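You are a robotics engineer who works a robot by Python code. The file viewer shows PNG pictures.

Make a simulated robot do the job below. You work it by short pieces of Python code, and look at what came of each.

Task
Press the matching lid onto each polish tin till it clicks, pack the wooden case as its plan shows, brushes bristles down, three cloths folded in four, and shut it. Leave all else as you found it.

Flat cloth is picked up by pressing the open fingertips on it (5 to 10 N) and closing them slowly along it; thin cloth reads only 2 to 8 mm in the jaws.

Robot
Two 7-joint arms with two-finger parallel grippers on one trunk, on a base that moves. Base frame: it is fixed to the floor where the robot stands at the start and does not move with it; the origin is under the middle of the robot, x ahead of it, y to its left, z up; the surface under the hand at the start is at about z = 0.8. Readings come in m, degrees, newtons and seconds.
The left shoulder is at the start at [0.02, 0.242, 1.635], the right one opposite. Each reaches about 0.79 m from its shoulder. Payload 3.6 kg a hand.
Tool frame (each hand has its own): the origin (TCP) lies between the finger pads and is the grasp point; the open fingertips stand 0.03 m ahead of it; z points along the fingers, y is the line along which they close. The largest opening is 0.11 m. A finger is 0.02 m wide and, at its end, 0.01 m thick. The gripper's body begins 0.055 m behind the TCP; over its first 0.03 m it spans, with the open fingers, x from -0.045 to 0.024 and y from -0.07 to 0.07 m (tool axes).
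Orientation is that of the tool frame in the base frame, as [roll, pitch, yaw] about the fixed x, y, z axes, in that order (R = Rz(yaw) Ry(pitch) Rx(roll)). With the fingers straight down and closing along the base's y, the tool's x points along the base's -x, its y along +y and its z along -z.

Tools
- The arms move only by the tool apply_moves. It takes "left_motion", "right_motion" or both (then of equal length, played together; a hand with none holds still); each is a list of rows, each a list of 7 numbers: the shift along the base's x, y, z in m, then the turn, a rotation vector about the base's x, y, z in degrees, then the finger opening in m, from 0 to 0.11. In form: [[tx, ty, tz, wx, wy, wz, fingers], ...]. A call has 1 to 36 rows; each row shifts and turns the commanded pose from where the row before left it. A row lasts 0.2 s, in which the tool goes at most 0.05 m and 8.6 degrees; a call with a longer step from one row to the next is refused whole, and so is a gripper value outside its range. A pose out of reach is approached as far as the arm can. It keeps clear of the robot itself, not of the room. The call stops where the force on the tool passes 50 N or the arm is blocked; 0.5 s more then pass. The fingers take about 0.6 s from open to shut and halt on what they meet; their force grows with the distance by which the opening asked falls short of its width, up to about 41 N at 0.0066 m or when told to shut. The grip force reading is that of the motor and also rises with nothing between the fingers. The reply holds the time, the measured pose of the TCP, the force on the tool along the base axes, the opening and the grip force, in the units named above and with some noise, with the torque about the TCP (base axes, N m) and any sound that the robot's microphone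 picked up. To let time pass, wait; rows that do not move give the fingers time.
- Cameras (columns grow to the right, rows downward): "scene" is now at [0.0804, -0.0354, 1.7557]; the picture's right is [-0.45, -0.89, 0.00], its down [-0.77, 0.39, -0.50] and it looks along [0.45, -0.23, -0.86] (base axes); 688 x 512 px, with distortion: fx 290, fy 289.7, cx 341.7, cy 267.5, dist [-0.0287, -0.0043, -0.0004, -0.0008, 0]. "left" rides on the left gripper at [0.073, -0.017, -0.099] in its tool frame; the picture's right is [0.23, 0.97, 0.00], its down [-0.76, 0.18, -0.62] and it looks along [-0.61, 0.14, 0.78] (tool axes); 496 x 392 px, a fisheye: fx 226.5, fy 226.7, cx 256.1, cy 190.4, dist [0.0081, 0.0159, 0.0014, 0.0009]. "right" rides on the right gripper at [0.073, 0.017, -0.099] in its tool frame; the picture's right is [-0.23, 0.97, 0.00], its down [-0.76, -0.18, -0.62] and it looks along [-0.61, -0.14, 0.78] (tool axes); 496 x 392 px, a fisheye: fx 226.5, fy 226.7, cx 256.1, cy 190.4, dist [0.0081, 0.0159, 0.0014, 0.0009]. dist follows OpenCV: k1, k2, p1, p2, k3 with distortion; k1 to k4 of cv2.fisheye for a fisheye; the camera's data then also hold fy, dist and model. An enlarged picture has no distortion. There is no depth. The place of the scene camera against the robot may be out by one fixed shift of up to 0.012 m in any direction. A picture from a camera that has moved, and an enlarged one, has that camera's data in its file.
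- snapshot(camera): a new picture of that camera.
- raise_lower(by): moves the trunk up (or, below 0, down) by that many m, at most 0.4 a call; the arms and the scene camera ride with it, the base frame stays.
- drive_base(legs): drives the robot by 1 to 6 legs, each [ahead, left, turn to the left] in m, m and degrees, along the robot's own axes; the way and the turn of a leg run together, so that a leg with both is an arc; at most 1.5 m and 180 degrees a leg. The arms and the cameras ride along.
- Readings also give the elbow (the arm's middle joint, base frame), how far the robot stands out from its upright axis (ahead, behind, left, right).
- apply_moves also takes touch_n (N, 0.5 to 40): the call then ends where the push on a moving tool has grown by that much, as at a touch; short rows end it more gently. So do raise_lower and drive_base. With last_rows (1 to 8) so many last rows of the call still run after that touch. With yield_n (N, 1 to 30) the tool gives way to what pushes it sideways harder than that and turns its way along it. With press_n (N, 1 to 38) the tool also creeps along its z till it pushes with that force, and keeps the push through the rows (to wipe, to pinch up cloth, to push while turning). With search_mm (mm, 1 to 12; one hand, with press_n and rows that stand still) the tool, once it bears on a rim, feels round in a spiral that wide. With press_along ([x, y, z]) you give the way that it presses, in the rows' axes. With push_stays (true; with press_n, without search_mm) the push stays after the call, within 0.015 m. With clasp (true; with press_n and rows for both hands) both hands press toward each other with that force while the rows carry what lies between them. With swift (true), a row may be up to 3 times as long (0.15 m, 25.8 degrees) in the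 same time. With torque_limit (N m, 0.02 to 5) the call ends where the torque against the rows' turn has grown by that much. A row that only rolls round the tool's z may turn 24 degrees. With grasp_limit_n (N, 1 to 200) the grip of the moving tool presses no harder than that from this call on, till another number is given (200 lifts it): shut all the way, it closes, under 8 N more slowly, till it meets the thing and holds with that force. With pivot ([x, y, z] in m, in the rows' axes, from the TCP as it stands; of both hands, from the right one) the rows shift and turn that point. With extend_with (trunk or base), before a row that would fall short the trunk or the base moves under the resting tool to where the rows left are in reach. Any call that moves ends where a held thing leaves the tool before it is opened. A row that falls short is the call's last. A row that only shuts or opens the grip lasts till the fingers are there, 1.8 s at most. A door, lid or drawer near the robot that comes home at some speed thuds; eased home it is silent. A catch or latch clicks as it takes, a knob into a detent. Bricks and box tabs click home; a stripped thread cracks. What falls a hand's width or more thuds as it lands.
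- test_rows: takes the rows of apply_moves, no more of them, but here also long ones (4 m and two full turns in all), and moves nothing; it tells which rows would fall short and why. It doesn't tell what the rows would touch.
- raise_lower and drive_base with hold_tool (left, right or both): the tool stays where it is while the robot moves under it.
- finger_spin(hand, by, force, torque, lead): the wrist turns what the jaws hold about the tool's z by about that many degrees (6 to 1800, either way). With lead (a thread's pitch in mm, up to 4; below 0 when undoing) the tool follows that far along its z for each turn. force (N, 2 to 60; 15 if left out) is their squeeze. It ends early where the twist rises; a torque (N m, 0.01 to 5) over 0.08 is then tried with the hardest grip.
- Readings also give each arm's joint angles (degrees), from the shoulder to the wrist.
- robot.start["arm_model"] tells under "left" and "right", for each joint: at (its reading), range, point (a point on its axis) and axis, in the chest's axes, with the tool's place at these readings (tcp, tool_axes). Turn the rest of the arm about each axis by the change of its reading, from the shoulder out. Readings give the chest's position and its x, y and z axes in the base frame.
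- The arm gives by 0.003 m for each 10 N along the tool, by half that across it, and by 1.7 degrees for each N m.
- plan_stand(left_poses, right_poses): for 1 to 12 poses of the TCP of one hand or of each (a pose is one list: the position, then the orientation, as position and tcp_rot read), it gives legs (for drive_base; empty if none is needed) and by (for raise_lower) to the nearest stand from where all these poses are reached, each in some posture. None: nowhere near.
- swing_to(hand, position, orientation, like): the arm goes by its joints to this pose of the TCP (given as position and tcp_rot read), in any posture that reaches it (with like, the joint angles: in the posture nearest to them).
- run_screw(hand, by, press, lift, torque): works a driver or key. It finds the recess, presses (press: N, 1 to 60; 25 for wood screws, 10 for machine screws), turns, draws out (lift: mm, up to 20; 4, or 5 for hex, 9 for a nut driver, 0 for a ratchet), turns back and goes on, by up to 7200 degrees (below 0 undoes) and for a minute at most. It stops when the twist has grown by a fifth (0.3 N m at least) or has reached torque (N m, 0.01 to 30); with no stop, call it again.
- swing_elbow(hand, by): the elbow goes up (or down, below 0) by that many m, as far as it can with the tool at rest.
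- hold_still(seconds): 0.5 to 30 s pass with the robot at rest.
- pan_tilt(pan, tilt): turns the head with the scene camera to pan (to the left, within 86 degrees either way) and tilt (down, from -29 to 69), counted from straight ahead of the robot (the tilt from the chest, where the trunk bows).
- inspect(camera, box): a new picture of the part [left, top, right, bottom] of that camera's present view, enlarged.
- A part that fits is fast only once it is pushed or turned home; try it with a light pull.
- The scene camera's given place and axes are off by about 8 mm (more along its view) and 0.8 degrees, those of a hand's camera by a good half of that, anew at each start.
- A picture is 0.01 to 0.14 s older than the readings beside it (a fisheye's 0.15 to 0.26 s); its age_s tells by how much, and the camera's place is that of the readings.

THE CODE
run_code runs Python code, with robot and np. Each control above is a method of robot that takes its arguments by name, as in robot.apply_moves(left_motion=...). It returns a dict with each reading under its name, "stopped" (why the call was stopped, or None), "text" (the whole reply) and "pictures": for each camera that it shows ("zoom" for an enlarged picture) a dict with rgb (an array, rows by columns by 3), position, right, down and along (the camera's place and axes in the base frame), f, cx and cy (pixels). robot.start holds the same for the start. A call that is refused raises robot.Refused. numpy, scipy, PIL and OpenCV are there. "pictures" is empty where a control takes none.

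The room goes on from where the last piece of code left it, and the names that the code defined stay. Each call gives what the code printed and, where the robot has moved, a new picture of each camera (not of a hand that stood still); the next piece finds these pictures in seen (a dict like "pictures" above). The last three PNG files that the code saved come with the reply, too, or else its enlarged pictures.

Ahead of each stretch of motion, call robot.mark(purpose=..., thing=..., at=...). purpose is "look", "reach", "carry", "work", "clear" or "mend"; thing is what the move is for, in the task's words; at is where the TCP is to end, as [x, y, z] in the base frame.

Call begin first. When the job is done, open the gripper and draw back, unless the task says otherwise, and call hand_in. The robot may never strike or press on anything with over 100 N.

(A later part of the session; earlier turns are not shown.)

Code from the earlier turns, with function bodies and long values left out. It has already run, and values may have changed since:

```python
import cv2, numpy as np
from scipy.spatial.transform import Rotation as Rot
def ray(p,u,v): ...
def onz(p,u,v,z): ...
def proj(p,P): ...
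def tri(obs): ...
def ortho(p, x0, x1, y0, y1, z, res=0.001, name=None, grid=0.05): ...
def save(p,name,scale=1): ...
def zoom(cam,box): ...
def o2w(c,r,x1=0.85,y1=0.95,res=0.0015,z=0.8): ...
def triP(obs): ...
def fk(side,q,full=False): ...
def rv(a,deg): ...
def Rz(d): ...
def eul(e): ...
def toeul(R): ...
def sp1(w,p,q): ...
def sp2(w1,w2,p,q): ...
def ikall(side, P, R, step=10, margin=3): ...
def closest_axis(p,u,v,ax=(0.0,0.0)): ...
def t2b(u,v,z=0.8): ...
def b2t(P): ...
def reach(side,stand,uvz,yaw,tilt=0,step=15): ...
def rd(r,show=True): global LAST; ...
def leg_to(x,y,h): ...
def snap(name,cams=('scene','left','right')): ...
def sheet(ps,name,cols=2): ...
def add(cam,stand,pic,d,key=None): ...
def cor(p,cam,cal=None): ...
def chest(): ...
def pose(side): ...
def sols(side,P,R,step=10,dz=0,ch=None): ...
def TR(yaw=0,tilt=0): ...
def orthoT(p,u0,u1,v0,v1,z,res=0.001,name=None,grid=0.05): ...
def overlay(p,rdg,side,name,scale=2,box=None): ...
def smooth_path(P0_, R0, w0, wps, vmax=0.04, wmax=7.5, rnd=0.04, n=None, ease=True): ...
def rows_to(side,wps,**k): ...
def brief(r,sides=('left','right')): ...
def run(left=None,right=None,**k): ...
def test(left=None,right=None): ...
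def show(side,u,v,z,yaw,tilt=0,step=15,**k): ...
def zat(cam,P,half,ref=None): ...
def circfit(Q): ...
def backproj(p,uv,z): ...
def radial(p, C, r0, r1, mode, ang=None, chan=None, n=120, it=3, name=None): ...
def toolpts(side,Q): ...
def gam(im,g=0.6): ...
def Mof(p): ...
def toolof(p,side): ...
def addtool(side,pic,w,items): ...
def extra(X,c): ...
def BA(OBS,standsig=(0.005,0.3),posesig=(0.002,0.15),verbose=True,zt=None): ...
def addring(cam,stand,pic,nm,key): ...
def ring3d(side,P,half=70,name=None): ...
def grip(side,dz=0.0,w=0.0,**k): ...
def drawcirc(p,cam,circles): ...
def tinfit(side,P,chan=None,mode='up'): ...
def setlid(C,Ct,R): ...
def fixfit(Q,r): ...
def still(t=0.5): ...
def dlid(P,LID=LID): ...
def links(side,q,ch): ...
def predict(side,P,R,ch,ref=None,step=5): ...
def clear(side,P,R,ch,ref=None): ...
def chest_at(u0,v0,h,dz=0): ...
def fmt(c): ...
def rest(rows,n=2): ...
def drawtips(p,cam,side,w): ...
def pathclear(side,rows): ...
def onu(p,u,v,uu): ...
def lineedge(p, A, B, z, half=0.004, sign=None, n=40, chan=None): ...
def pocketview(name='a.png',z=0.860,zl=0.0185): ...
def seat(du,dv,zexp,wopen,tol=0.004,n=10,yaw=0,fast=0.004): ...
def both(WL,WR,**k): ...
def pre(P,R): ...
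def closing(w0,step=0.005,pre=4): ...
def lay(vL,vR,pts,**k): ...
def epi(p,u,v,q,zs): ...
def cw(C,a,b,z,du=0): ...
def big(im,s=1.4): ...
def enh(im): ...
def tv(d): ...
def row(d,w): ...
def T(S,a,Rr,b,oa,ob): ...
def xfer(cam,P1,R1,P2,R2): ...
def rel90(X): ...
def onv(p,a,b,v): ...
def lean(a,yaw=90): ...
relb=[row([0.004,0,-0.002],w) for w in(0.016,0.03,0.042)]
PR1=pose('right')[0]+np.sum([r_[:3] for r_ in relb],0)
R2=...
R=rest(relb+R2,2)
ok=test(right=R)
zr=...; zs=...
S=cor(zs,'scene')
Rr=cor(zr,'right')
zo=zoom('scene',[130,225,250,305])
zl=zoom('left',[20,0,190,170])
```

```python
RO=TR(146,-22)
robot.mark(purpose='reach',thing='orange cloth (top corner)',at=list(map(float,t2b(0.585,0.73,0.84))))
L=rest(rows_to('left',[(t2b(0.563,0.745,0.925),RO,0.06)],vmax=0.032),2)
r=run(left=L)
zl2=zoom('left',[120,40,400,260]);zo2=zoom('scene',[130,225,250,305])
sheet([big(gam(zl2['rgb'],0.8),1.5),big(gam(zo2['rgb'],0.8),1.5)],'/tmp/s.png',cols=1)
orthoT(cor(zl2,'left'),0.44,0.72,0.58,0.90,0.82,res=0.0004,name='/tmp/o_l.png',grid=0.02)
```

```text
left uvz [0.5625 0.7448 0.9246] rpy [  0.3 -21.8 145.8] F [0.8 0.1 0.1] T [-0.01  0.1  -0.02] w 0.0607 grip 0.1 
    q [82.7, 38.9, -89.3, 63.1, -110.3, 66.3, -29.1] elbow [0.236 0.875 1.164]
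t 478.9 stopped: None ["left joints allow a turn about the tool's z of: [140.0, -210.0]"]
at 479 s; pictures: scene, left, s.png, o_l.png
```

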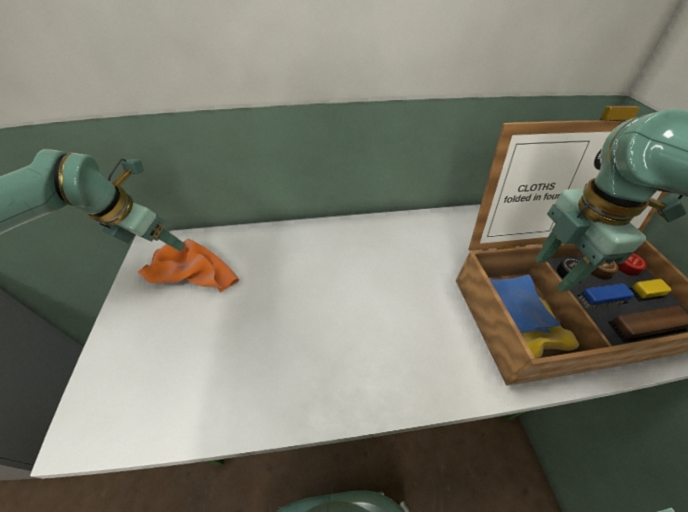

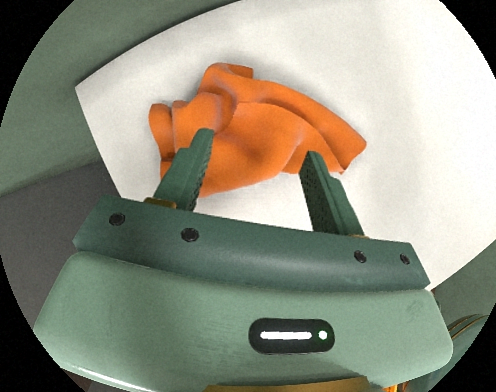

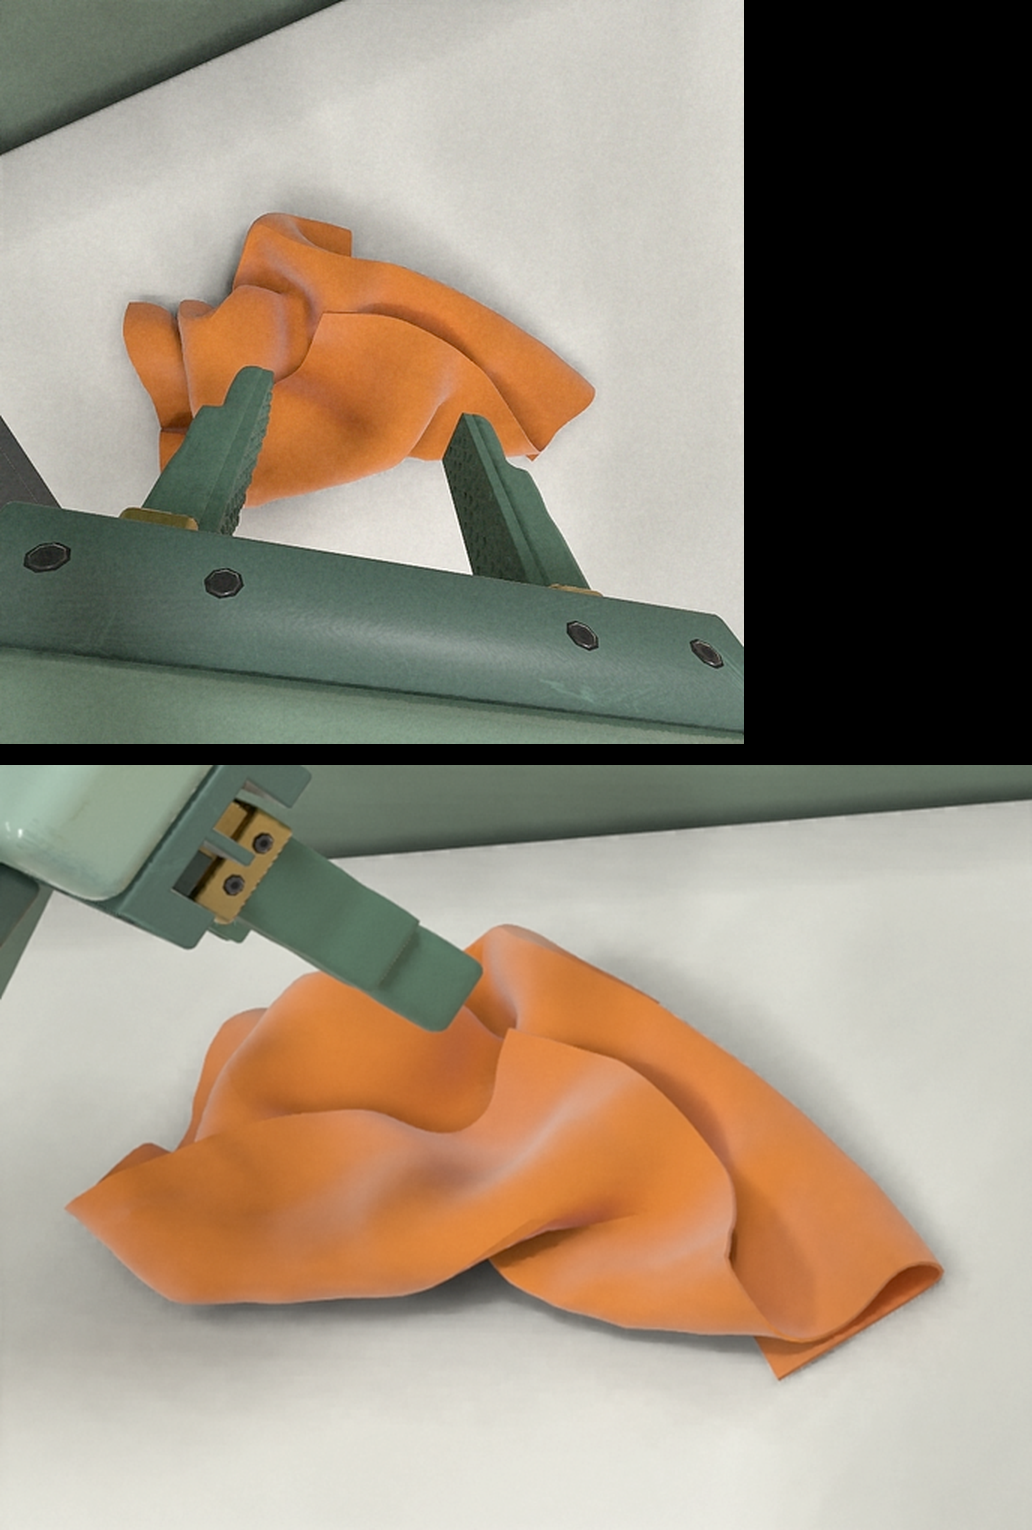

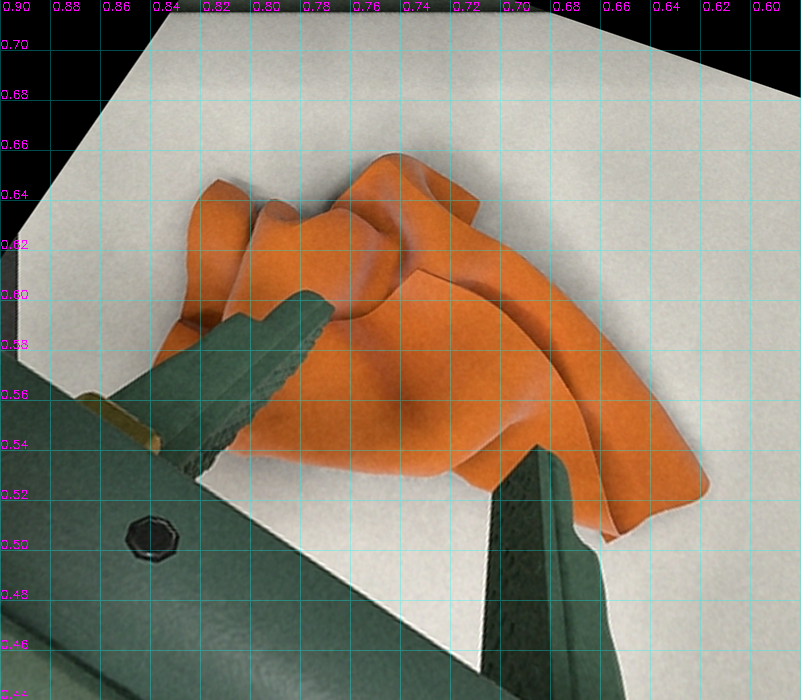

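```python
Lc,Sc=cor(zl2,'left'),cor(zo2,'scene')
def curve3(A,pa,B,pb,sa=1.5,sb=1.5):
    pb=np.array(pb,float);dense=np.concatenate([np.linspace(pb[i],pb[i+1],20) for i in range(len(pb)-1)])
    for a in pa:
        best=min((tri([(A,a[0]/sa,a[1]/sa),(B,b[0]/sb,b[1]/sb)]) for b in dense),key=lambda t:t[1][0])
        print(a,b2t(best[0]).round(3),round(best[1][0],4))
e1L=[(323,313),(370,313),(395,318),(430,333),(465,355),(490,385),(515,420),(535,453)]
e1S=[(510,263),(560,277),(625,297),(660,325),(700,370),(728,410),(735,450),(730,500),(765,560),(800,575)]
print(b2t(tri([(Lc,323/1.5,313/1.5),(Sc,510/1.5,263/1.5)])[0]),tri([(Lc,323/1.5,313/1.5),(Sc,510/1.5,263/1.5)])[1])
curve3(Lc,e1L,Sc,e1S)
print('other edge')
curve3(Lc,[(308,348),(295,372),(275,380)],Sc,[(510,263),(498,300),(493,335),(475,358),(445,367),(400,355),(350,345)])
print('C4?',b2t(tri([(Lc,351/1.5,230/1.5),(Sc,660/1.5,238/1.5)])[0]))
```

```text
[0.6108 0.7347 0.8299] [0.0012 0.0012]
(323, 313) [0.612 0.734 0.826] 0.0001
(370, 313) [0.604 0.713 0.822] 0.0001
(395, 318) [0.598 0.702 0.822] 0.0
(430, 333) [0.584 0.686 0.806] 0.0009
(465, 355) [0.568 0.677 0.823] 0.0014
(490, 385) [0.558 0.681 0.858] 0.0
(515, 420) [0.529 0.662 0.826] 0.0001
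(535, 453) [0.503 0.651 0.812] 0.0
other edge
(308, 348) [0.601 0.746 0.81 ] 0.0001
(295, 372) [0.592 0.757 0.808] 0.0001
(275, 380) [0.593 0.768 0.814] 0.0
C4? [0.6417 0.7065 0.8054]
at 479 s; pictures: none, as the robot has not moved
```

```python
tipP=t2b(0.583,0.714,0.8125);P=tipP-0.03*RO[:,2]
L=rows_to('left',[(P-0.035*RO[:,2],RO,0.066),(P,RO,0.066)],vmax=0.018,rnd=0.02)
if test(left=L):
    r=run(left=L+closing(0.066,step=0.009,pre=1))
zl2=zoom('left',[120,20,400,260]);zo2=zoom('scene',[130,225,250,305])
sheet([big(gam(zl2['rgb'],0.8),1.38),gam(zo2['rgb'],0.8)],'/tmp/s.png',cols=2)
```

```text
TEST: every row is in reach
left uvz [0.5738 0.7198 0.8398] rpy [ -0.2 -22.2 145.9] F [0.6 0.4 0.7] T [-0.03  0.11 -0.02] w 0.0026 grip 15.9 
    q [73.9, 27.9, -87.1, 46.1, -107.1, 57.8, -34.3] elbow [0.25  0.823 1.116]
t 488.7 stopped: None ["left joints allow a turn about the tool's z of: [140.0, -210.0]"]
at 489 s; pictures: scene, left, s.png
```

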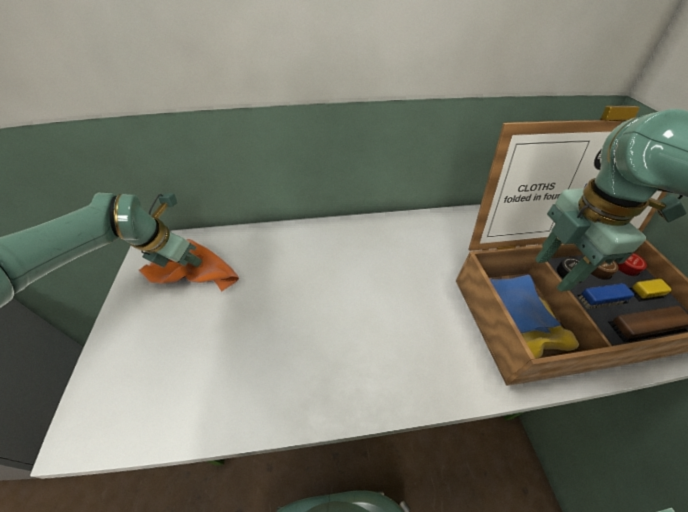

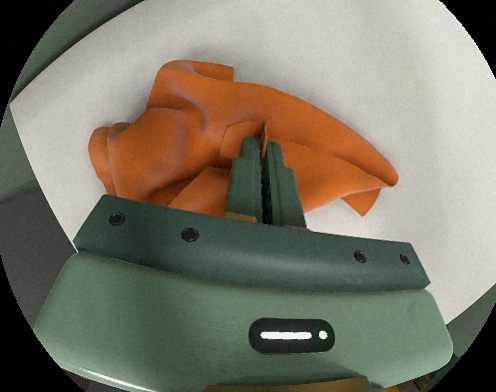

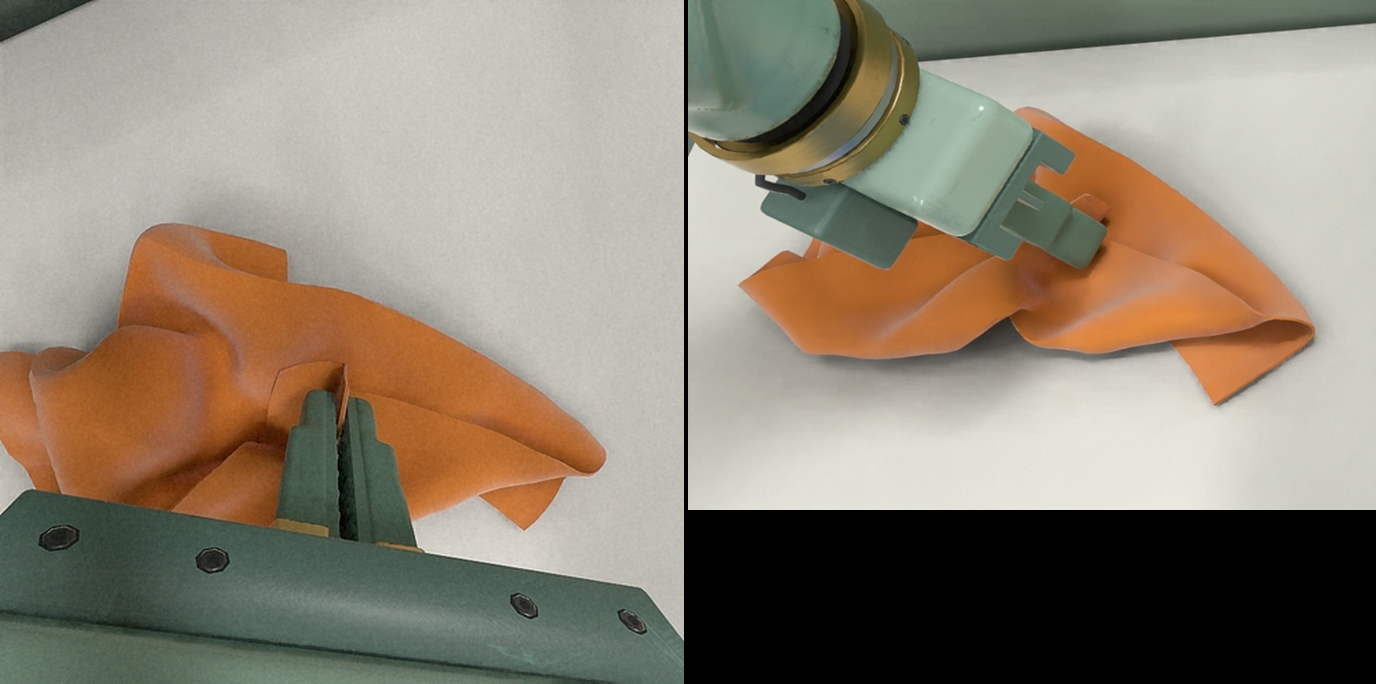

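```python
robot.mark(purpose='carry',thing='orange cloth (by a corner, to the free table)',at=list(map(float,t2b(0.42,0.47,1.12))))
L,R=both([(t2b(0.565,0.72,0.95),None,0.0),(t2b(0.52,0.68,1.09),TR(150,-8),0.0),(t2b(0.42,0.48,1.115),TR(165,0),0.0)],[(t2b(0.33,0.19,1.0),TR(90),0.05)],vmax=0.028,rnd=0.06)
L=rest(L,4);R=rest(R,4)
if test(left=L,right=R):
    r=run(left=L,right=R)
zs=zoom('scene',[190,140,420,345]);zl2=zoom('left',[120,0,400,260]);pr=robot.snapshot(camera='right')['pictures']['right']
sheet([big(gam(zs['rgb'],0.8),1.5),big(gam(zl2['rgb'],0.8),1.5)],'/tmp/s.png',cols=1)
```

```text
TEST: every row is in reach
left uvz [0.4212 0.48   1.1155] rpy [  0.    0.1 165. ] F [0.2 0.1 0.1] T [-0.01  0.02 -0.01] w 0.0026 grip 15.6 
    q [109.4, 11.5, -93.6, 79.8, -113.5, 111.4, 16.7] elbow [0.286 0.736 1.294]
right uvz [0.3301 0.1897 1.0005] rpy [ 0.1  0.1 89.8] F [ 0.4 -0.   0.1] T [ 0.01  0.06 -0.01] w 0.0512 grip 0.1 
    q [87.2, 61.6, -85.8, 120.5, 118.6, -107.6, 3.5] elbow [ 0.155 -0.042  1.2  ]
t 493.4 stopped: None ["left joints allow a turn about the tool's z of: [190.0, -180.0]", "right joints allow a turn about the tool's z of: [170.0, -200.0]"]
at 494 s; pictures: scene, right, left, s.png
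```

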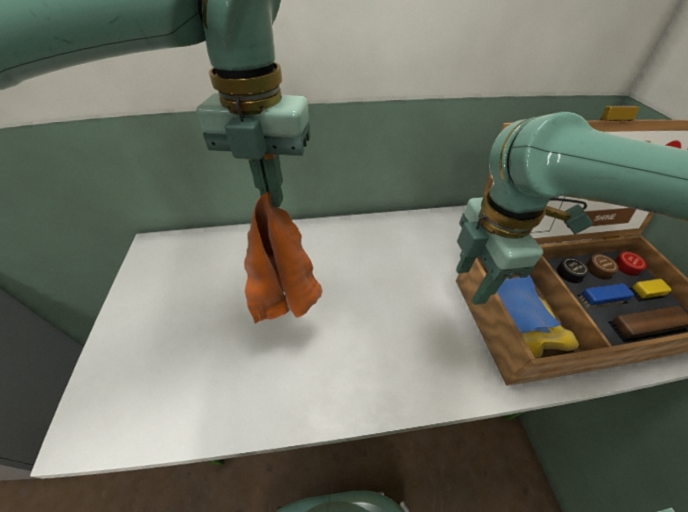

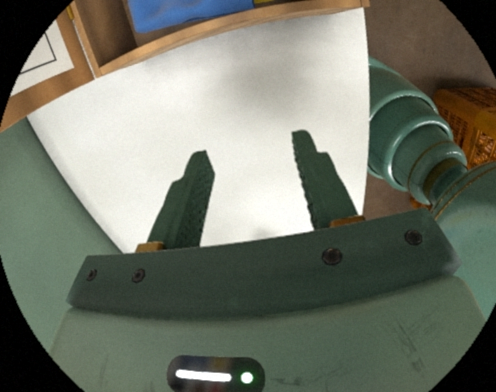

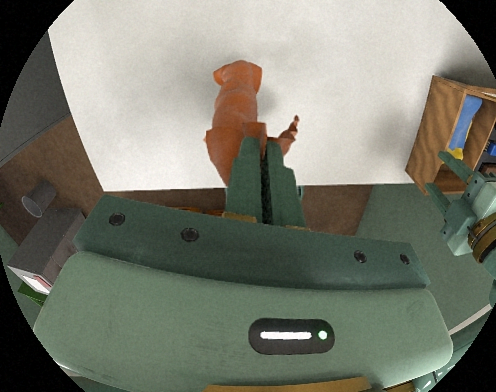

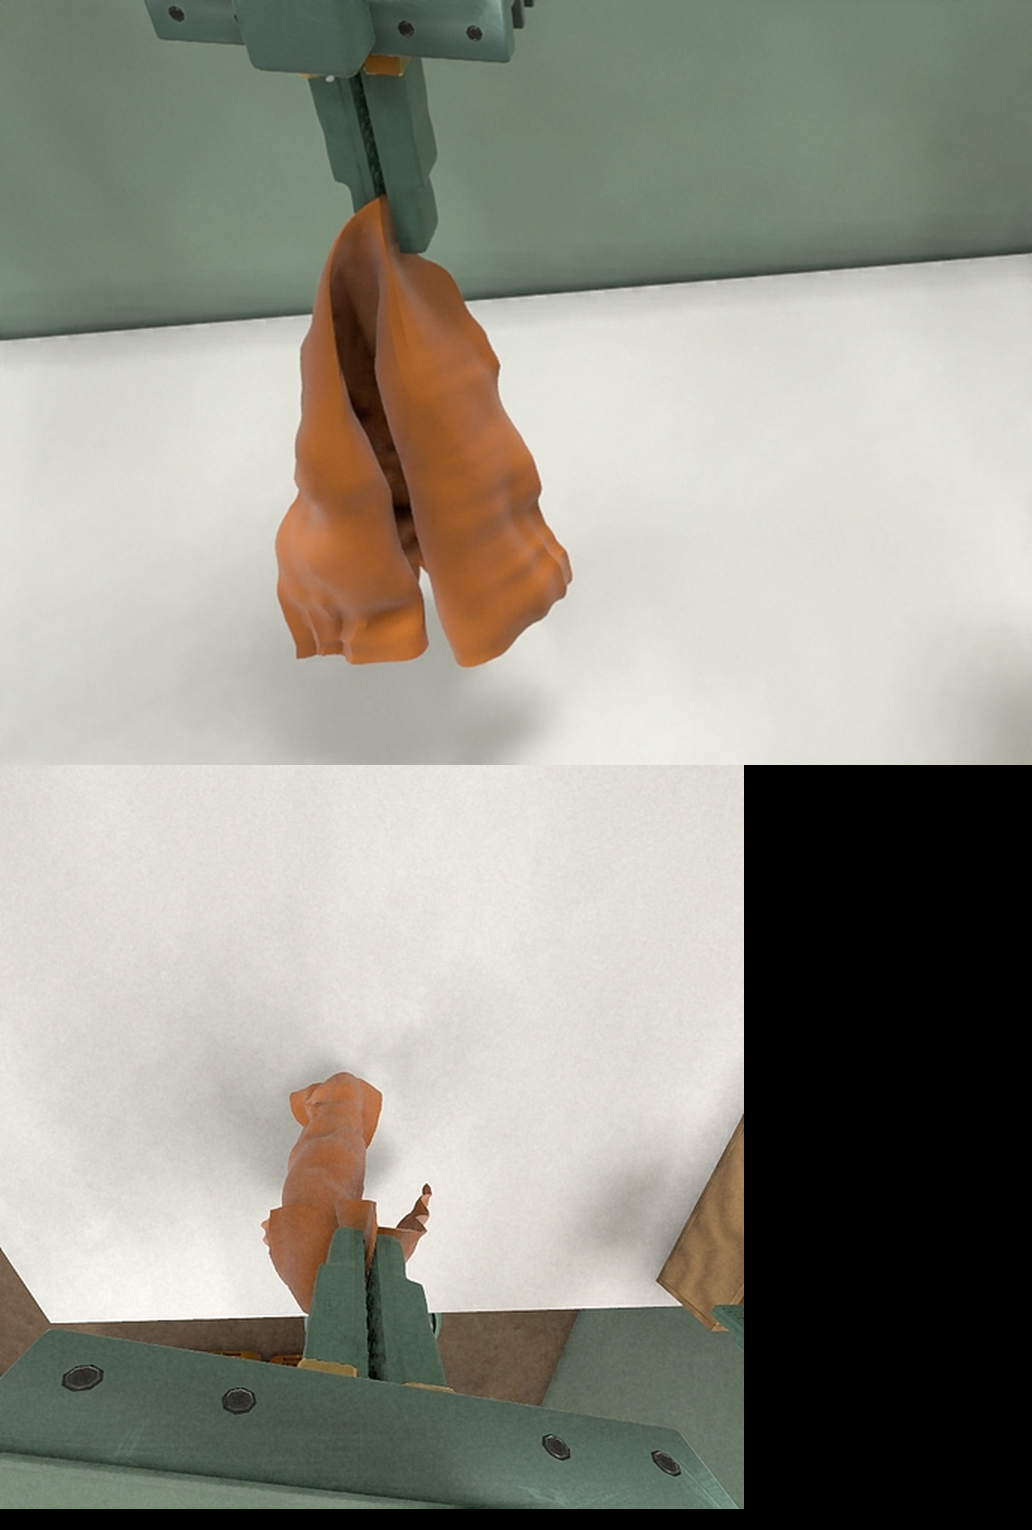

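```python
r=still(1.0)
zs=zoom('scene',[250,200,350,330]);zl2=zoom('left',[235,95,325,185])
sheet([big(gam(zs['rgb'],0.7),1.5),big(gam(zl2['rgb'],0.6),1.5)],'/tmp/s.png',cols=1)
```

```text
at 497 s; pictures: scene, s.png
```

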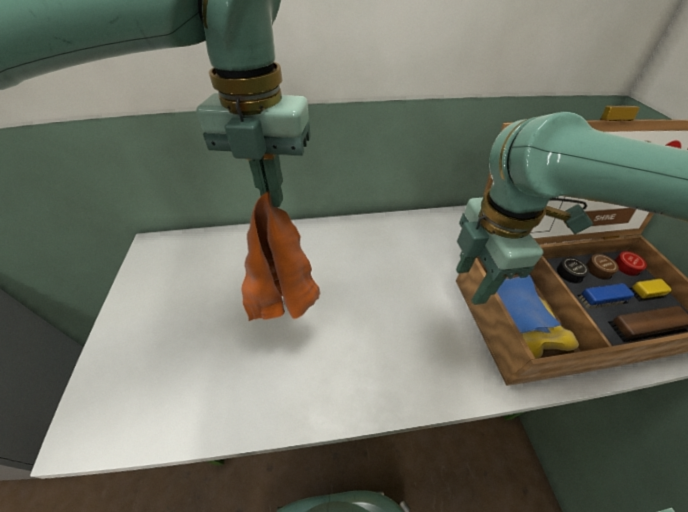

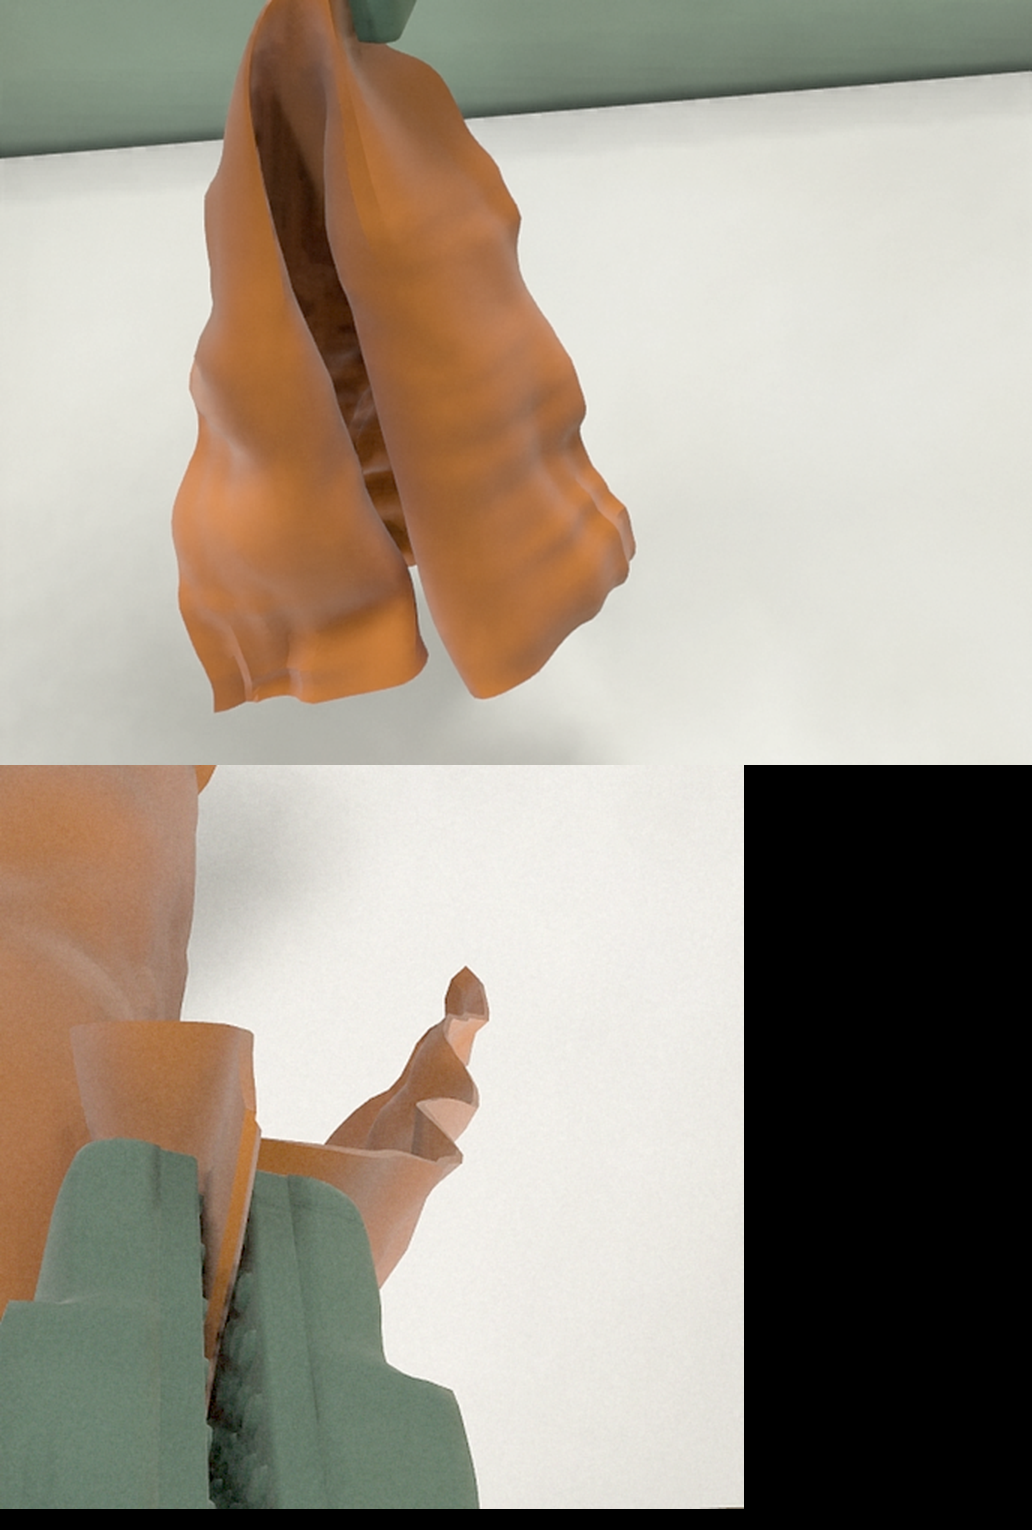

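```python
Lc,Sc=cor(zl2,'left'),cor(zs,'scene')
eL=[(466,967-765),(487,1018-765),(445,1018-765),(478,1100-765),(417,1103-765),(462,1160-765)]
eS=[(440,75),(465,120),(520,215),(520,270),(570,355),(586,410),(580,432),(627,508),(635,550),(628,578),(600,613),(560,645),(535,678),(483,698)]
curve3(Lc,eL,Sc,eS)
tip=pose('left')[0]-[0,0,0.03]
for a in [(635,550),(628,578),(483,698),(215,712),(428,655)]:
    print(a,[(b2t(onz(Sc,a[0]/1.5,a[1]/1.5,z)).round(3).tolist(),round(np.linalg.norm(onz(Sc,a[0]/1.5,a[1]/1.5,z)-tip),3)) for z in(0.84,0.86,0.88,0.9)])
```

```text
(466, 202) [0.388 0.431 0.927] 0.0004
(487, 253) [0.382 0.429 0.935] 0.0019
(445, 253) [0.375 0.432 0.916] 0.0
(478, 335) [0.373 0.431 0.947] 0.0007
(417, 338) [0.408 0.452 1.027] 0.0
(462, 395) [0.359 0.431 0.942] 0.0
(635, 550) [([0.434, 0.43, 0.84], np.float64(0.251)), ([0.42, 0.43, 0.86], np.float64(0.231)), ([0.405, 0.43, 0.88], np.float64(0.212)), ([0.391, 0.43, 0.9], np.float64(0.195))]
(628, 578) [([0.423, 0.433, 0.84], np.float64(0.25)), ([0.409, 0.433, 0.86], np.float64(0.231)), ([0.395, 0.433, 0.88], np.float64(0.213)), ([0.381, 0.433, 0.9], np.float64(0.196))]
(483, 698) [([0.381, 0.485, 0.84], np.float64(0.249)), ([0.369, 0.483, 0.86], np.float64(0.232)), ([0.356, 0.481, 0.88], np.float64(0.215)), ([0.344, 0.479, 0.9], np.float64(0.201))]
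(215, 712) [([0.387, 0.573, 0.84], np.float64(0.265)), ([0.375, 0.567, 0.86], np.float64(0.246)), ([0.362, 0.562, 0.88], np.float64(0.229)), ([0.35, 0.556, 0.9], np.float64(0.213))]
(428, 655) [([0.4, 0.503, 0.84], np.float64(0.247)), ([0.387, 0.5, 0.86], np.float64(0.229)), ([0.374, 0.497, 0.88], np.float64(0.212)), ([0.361, 0.494, 0.9], np.float64(0.196))]
at 497 s; pictures: none, as the robot has not moved
```

```python
RG=TR(100,62);zt=RG[:,2]
G=t2b(0.38,0.455,0.918)   # fingertip aim
Pg=G-0.03*zt;Ppre=Pg-0.085*zt
print(b2t(Pg),b2t(Ppre))
R=rest(rows_to('right',[(Ppre,RG,0.06)],vmax=0.025),2)
Rfull=rows_to('right',[(Ppre,RG,0.06),(Pg,RG,0.06)],vmax=0.025)
print(len(R),test(right=Rfull));o=pathclear('right',Rfull)
print(clear('right',Ppre,RG,chest()),clear('right',Pg,RG,chest()))
```

```text
[0.3846 0.4289 0.9321] [0.3976 0.355  0.972 ]
TEST: every row is in reach
12 True
min clear lid/back/right [0.062 0.264 0.271] rows [7 8 0] unreach 0
{'q': array([  39.,   26.,  -26.,   88.,  129., -105.,  -36.]), 'elbow': array([0.16, 0.09, 1.  ]), 'lid': np.float64(0.057), 'back': np.float64(0.259), 'right': np.float64(0.394)} {'q': array([ 38.,  20., -34.,  86., 118., -93., -41.]), 'elbow': array([0.16, 0.13, 0.98]), 'lid': np.float64(0.122), 'back': np.float64(0.272), 'right': np.float64(0.429)}
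at 497 s; pictures: scene
```

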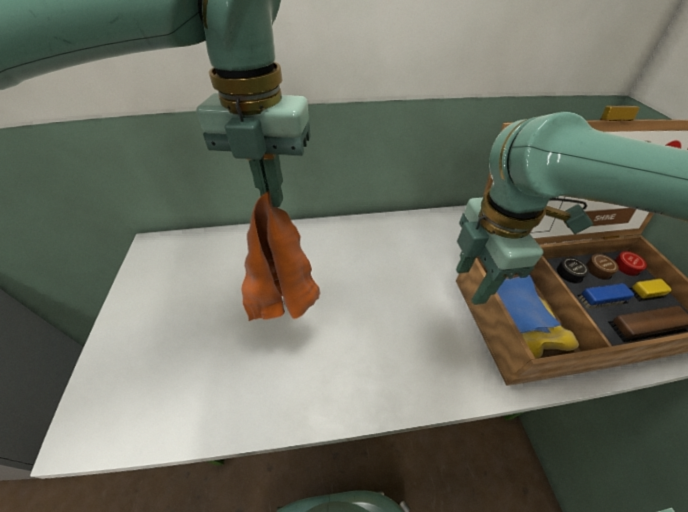

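```python
dd=tv([0,0.04,0.05]);RG=TR(100,60);zt=RG[:,2]
G=t2b(0.38,0.455,0.918)+dd;Pg=G-0.03*zt;Ppre=Pg-0.085*zt
print(clear('right',Ppre,RG,chest()),clear('right',Pg,RG,chest()))
L,R=both([(pose('left')[0]+dd,None,0.0)],[(Ppre,RG,0.06)],vmax=0.025)
L=rest(L,3);R=rest(R,3)
if test(left=L,right=R):
    robot.mark(purpose='reach',thing='orange cloth (second corner)',at=list(map(float,Pg)))
    r=run(left=L,right=R);r=still(1.0)
    zs=zat('scene',G,60);zr=zoom('right',[130,20,370,240]);zl2=zoom('left',[200,60,380,220])
    sheet([gam(zs['rgb'],0.7),big(gam(zr['rgb'],0.7),1.38),big(gam(zl2['rgb'],0.6),1.38)],'/tmp/s.png',cols=2)
```

```text
{'q': array([  47.,   25.,  -32.,   93.,  127., -101.,  -26.]), 'elbow': array([0.19, 0.1 , 1.02]), 'lid': np.float64(0.101), 'back': np.float64(0.26), 'right': np.float64(0.402)} {'q': array([ 45.,  18., -40.,  91., 115., -90., -30.]), 'elbow': array([0.19, 0.14, 1.  ]), 'lid': np.float64(0.162), 'back': np.float64(0.273), 'right': np.float64(0.44)}
TEST: every row is in reach
left uvz [0.4213 0.5197 1.1661] rpy [  0.1   0.2 165. ] F [0.3 0.3 0.1] T [-0.05  0.01 -0.01] w 0.0026 grip 16.3 
    q [115.8, 17.0, -93.8, 81.5, -110.8, 116.3, 10.7] elbow [0.272 0.766 1.324]
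right uvz [0.3972 0.3977 1.0251] rpy [  0.6  60.1 100.5] F [ 0.9 -0.3 -0.5] T [0.08 0.06 0.1 ] w 0.0581 grip 0.1 
    q [65.3, 39.3, -64.0, 93.5, 138.0, -72.5, -43.7] elbow [0.211 0.041 1.102]
t 500.1 stopped: None ["left joints allow a turn about the tool's z of: [180.0, -180.0]", "right joints allow a turn about the tool's z of: [240.0, -180.0]"]
at 502 s; pictures: scene, right, left, s.png
```

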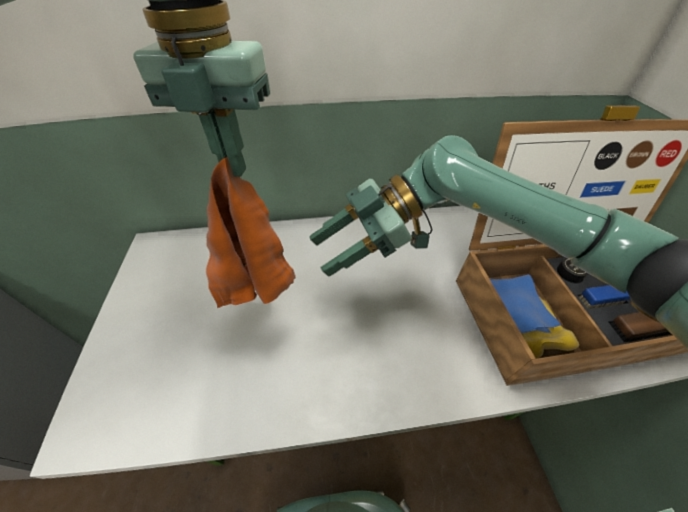

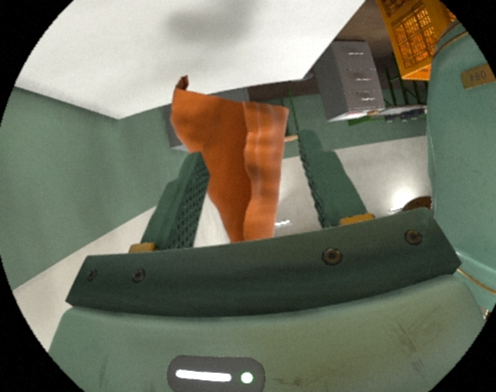

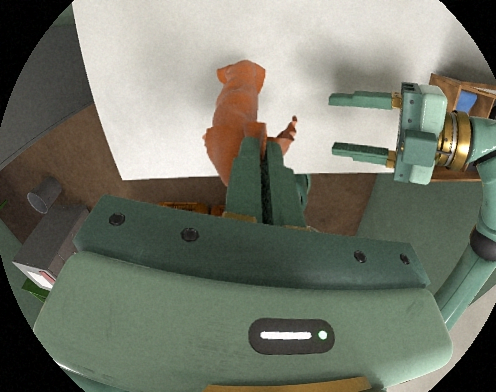

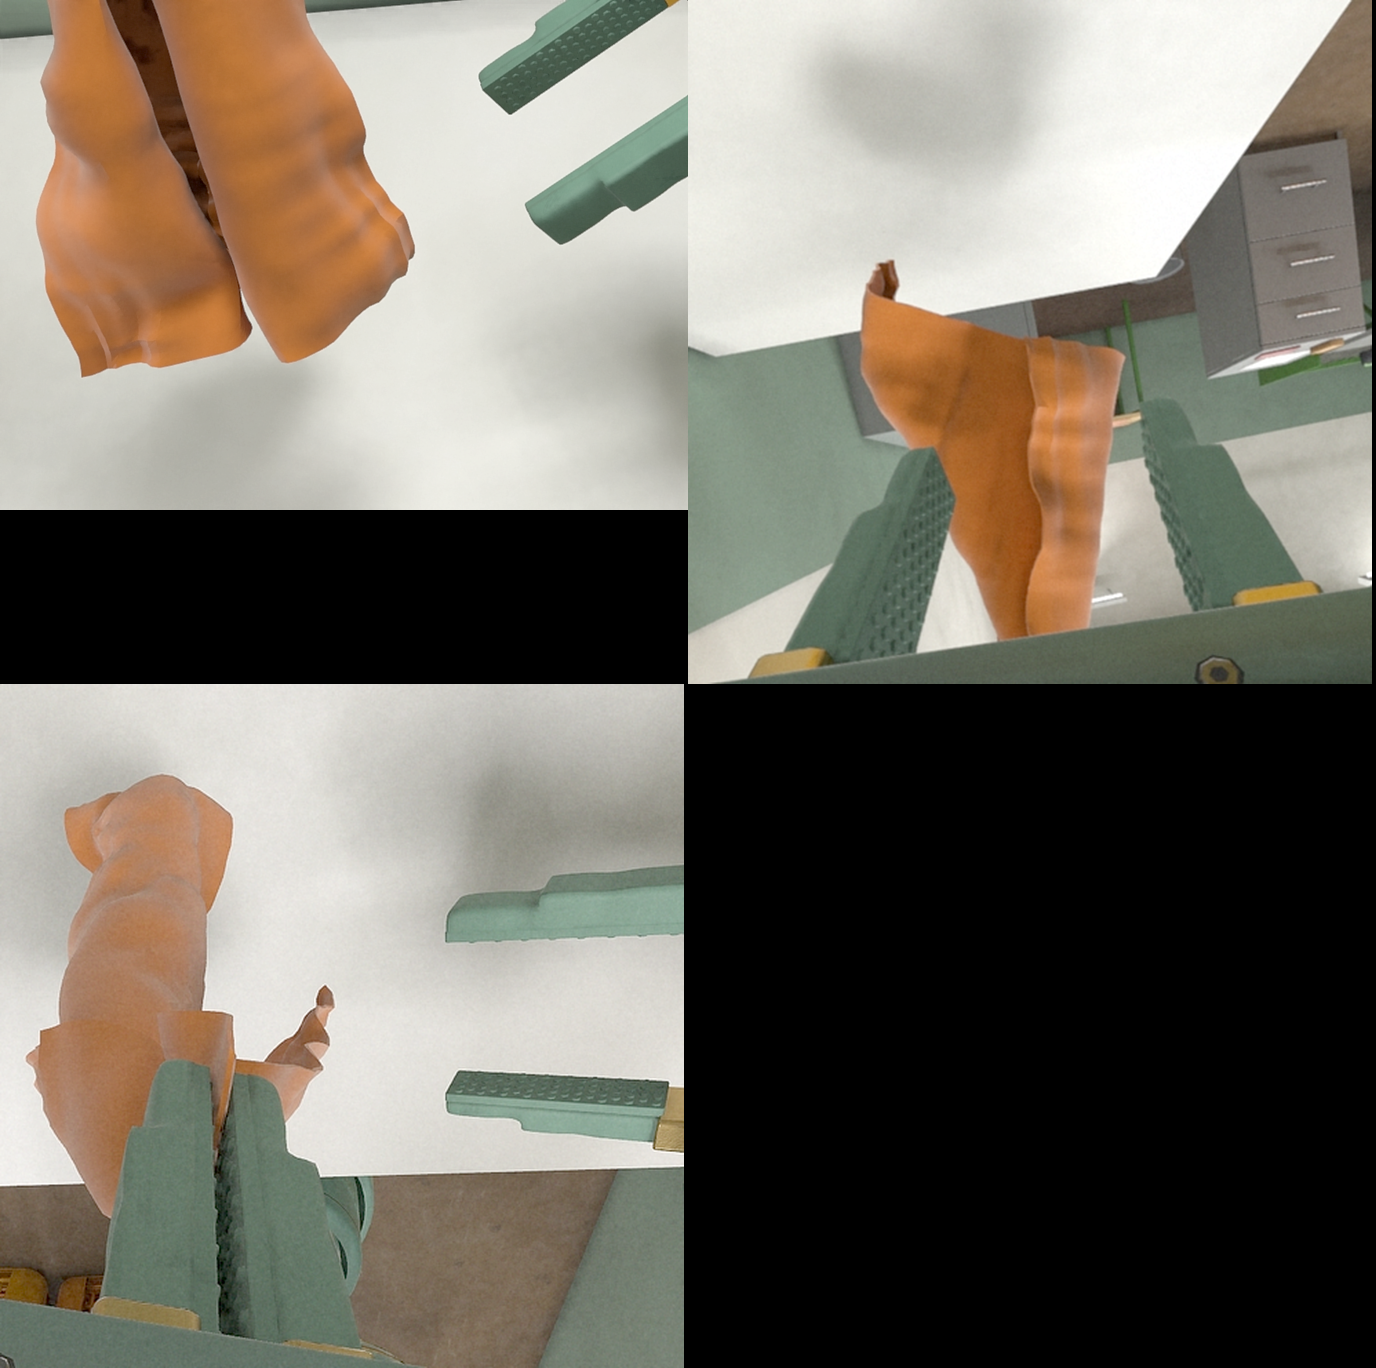

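```python
Sc,Rc,Lc=cor(zs,'scene'),cor(zr,'right'),cor(zl2,'left')
oR=(Rc,(1026-688)/1.38,339/1.38);oL=(Lc,324/1.38,(986-684)/1.38);oS=(Sc,413,255)
for o in ([oR,oL],[oR,oS],[oR,oL,oS]):
    X,res=tri(o);print(b2t(X),res.round(4))
C1=tri([oR,oL,oS])[0]
X,res=tri([(Rc,(1122-688)/1.38,352/1.38),(Sc,285,362)]);print('lobe',b2t(X),res)
print(b2t(Rc['position']))
```

```text
[0.3871 0.4667 0.9662] [0.0018 0.0018]
[0.3857 0.4716 0.9618] [0.0037 0.0037]
[0.3849 0.4688 0.9632] [0.0041 0.0027 0.0044]
lobe [0.3386 0.5183 0.9646] [0.0026 0.0026]
[0.3994 0.2829 1.0126]
at 502 s; pictures: none, as the robot has not moved
```

```python
RG=TR(110,60);zt=RG[:,2]
G=t2b(0.370,0.492,0.981);Pg=G-0.03*zt
R=rows_to('right',[(Pg-0.035*zt,RG,0.056),(Pg,RG,0.056)],vmax=0.018,rnd=0.02)
R=R+[[0,0,0,0,0,0,0.0]]
if test(right=R):
    r=run(right=R)
    zs=zat('scene',G,60);zr=zoom('right',[130,20,370,240]);zl2=zoom('left',[200,60,380,220])
    sheet([gam(zs['rgb'],0.7),big(gam(zr['rgb'],0.7),1.38),big(gam(zl2['rgb'],0.6),1.38)],'/tmp/s.png',cols=2)
```

```text
TEST: every row is in reach
right uvz [0.379  0.4667 0.9963] rpy [ -0.4  60.  109.5] F [ 1.1 -0.3 -0.1] T [0.05 0.06 0.1 ] w 0.002 grip 40.9 
    q [65.0, 27.0, -67.1, 85.7, 137.4, -77.0, -46.7] elbow [0.236 0.101 1.083]
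t 504.1 stopped: None ["right joints allow a turn about the tool's z of: [240.0, -170.0]"]
at 505 s; pictures: scene, right, s.png
```

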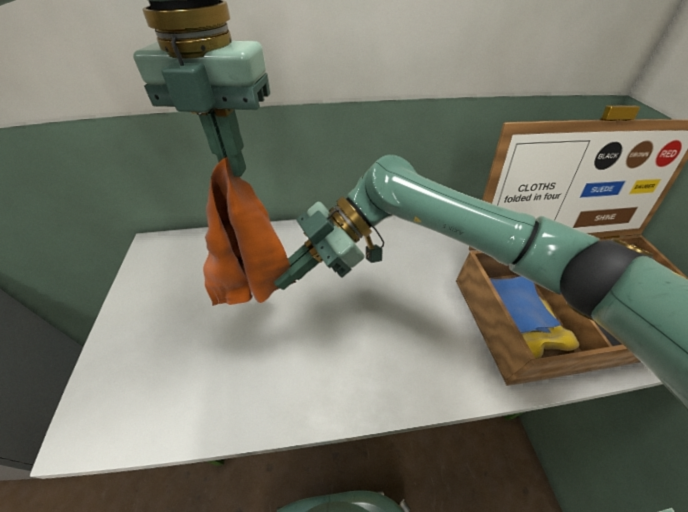

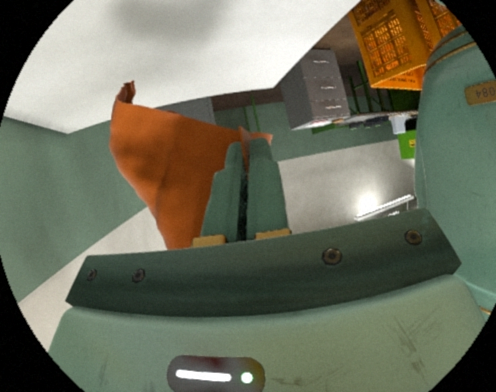

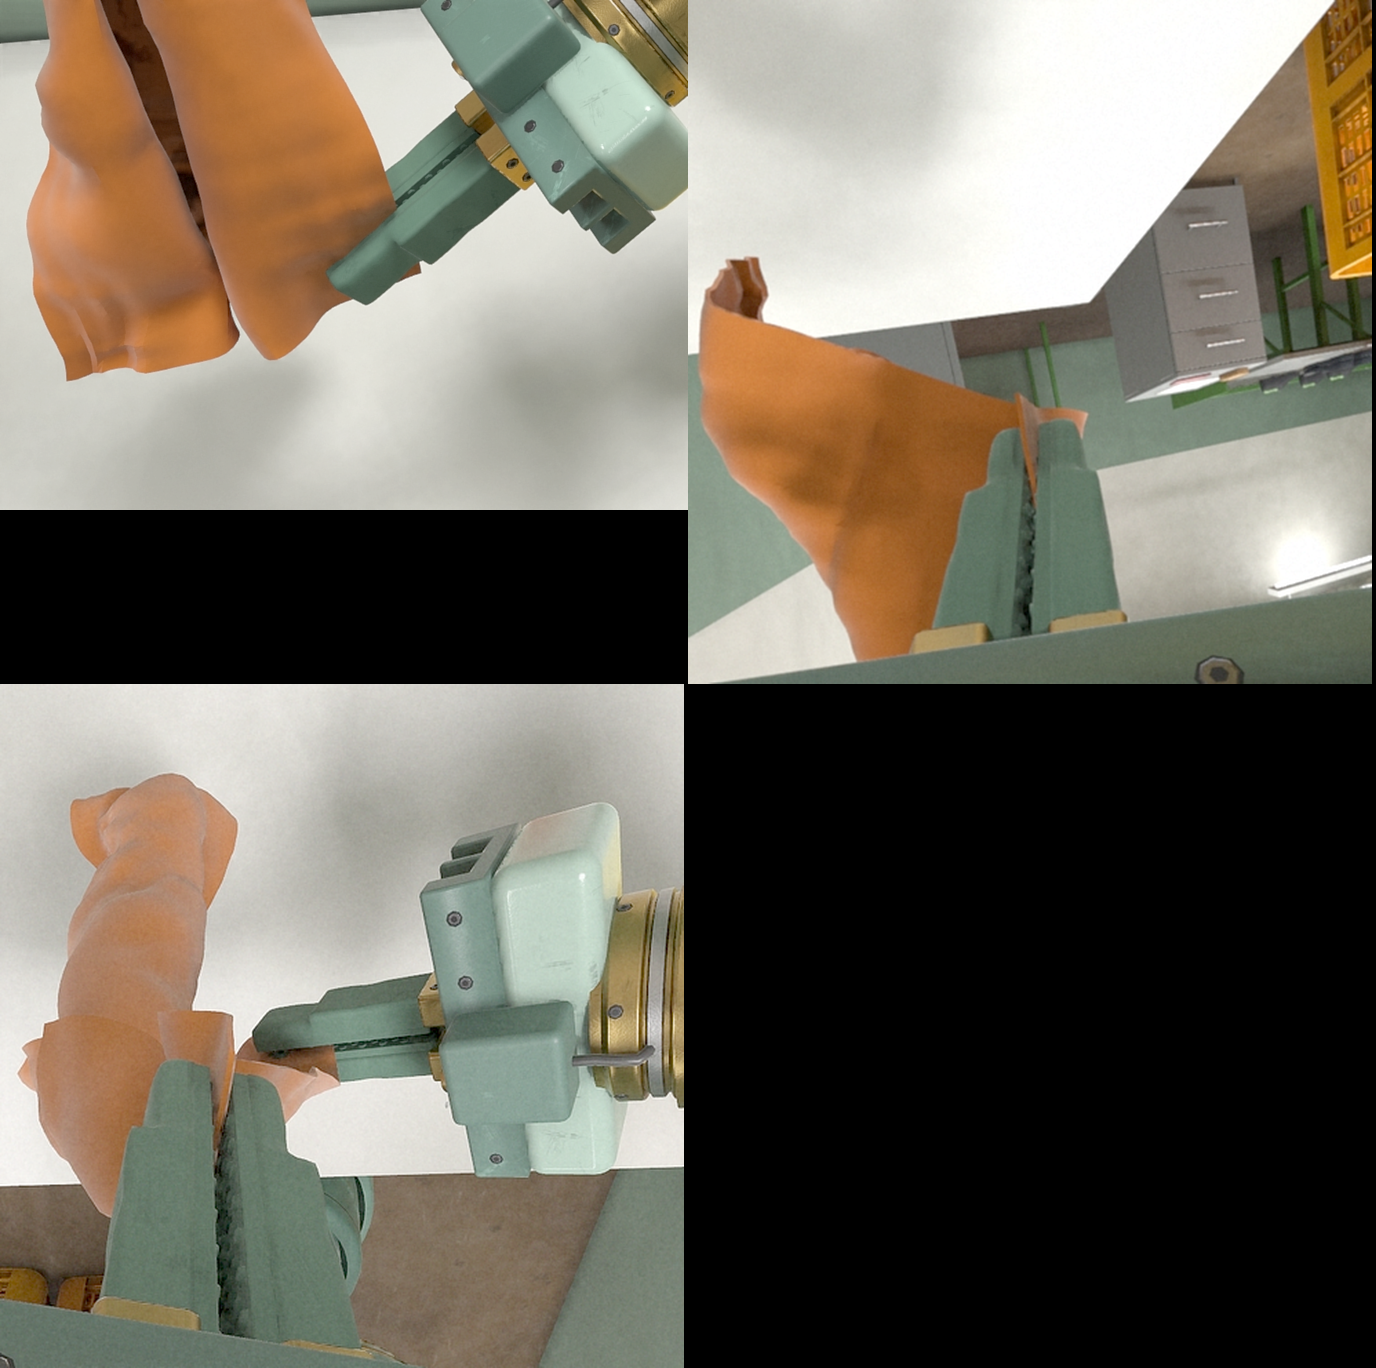

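```python
def tcp_from_tip(u,v,z,Rm): return t2b(u,v,z)-0.03*Rm[:,2]
RL=TR(176,-30)
WL=[(tcp_from_tip(0.425,0.525,1.125,TR(170,-12)),TR(170,-12),0.0),(tcp_from_tip(0.43,0.53,1.11,TR(174,-24)),TR(174,-24),0.0),(tcp_from_tip(0.435,0.53,1.095,RL),RL,0.0)]
WR=[(tcp_from_tip(0.39,0.43,0.995,TR(104,42)),TR(104,42),0.0),(tcp_from_tip(0.42,0.375,1.04,TR(96,20)),TR(96,20),0.0),(tcp_from_tip(0.439,0.352,1.092,TR(90,0)),TR(90,0),0.0)]
L,R=both(WL,WR,vmax=0.02,rnd=0.03)
def tips(side,rows):
    P,Rm=pose(side);o=[]
    for w in rows:
        P=P+w[:3];Rm=Rot.from_rotvec(np.radians(w[3:6])).as_matrix()@Rm;o.append(P+0.03*Rm[:,2])
    return np.array(o)
print(np.linalg.norm(tips('left',L)-tips('right',R),axis=1).round(3))
L=rest(L,4);R=rest(R,4)
if test(left=L,right=R):
    robot.mark(purpose='work',thing='orange cloth (open it out)',at=list(map(float,WR[-1][0])))
    r=run(left=L,right=R)
    zs=zoom('scene',[200,120,440,330]);zr=zoom('right',[130,20,370,240]);zl2=zoom('left',[140,0,400,220])
    sheet([gam(zs['rgb'],0.7),big(gam(zr['rgb'],0.7),1.38),big(gam(zl2['rgb'],0.6),1.38)],'/tmp/s.png',cols=2)
```

```text
[0.163 0.162 0.162 0.162 0.163 0.164 0.167 0.169 0.172 0.176 0.178]
TEST: every row is in reach
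left uvz [0.4191 0.5267 1.1224] rpy [ -1.3 -30.6 175.8] F [  0.3 -14.6   2.9] T [-0.54  0.05 -0.29] w 0.0026 grip 41.0 
    q [109.2, 27.8, -92.8, 112.5, -138.9, 99.1, 51.7] elbow [0.265 0.821 1.288]
right uvz [0.4383 0.3559 1.1222] rpy [-0.3  0.1 90.2] F [ 0.6 14.8 -2.3] T [0.04 0.08 0.02] w 0.002 grip 41.0 
    q [110.5, 23.8, -94.5, 84.5, 140.0, -113.0, 7.4] elbow [0.273 0.12  1.295]
t 508.5 stopped: None ["left joints allow a turn about the tool's z of: [240.0, -140.0]", "right joints allow a turn about the tool's z of: [200.0, -210.0]"]
at 509 s; pictures: scene, right, left, s.png
```

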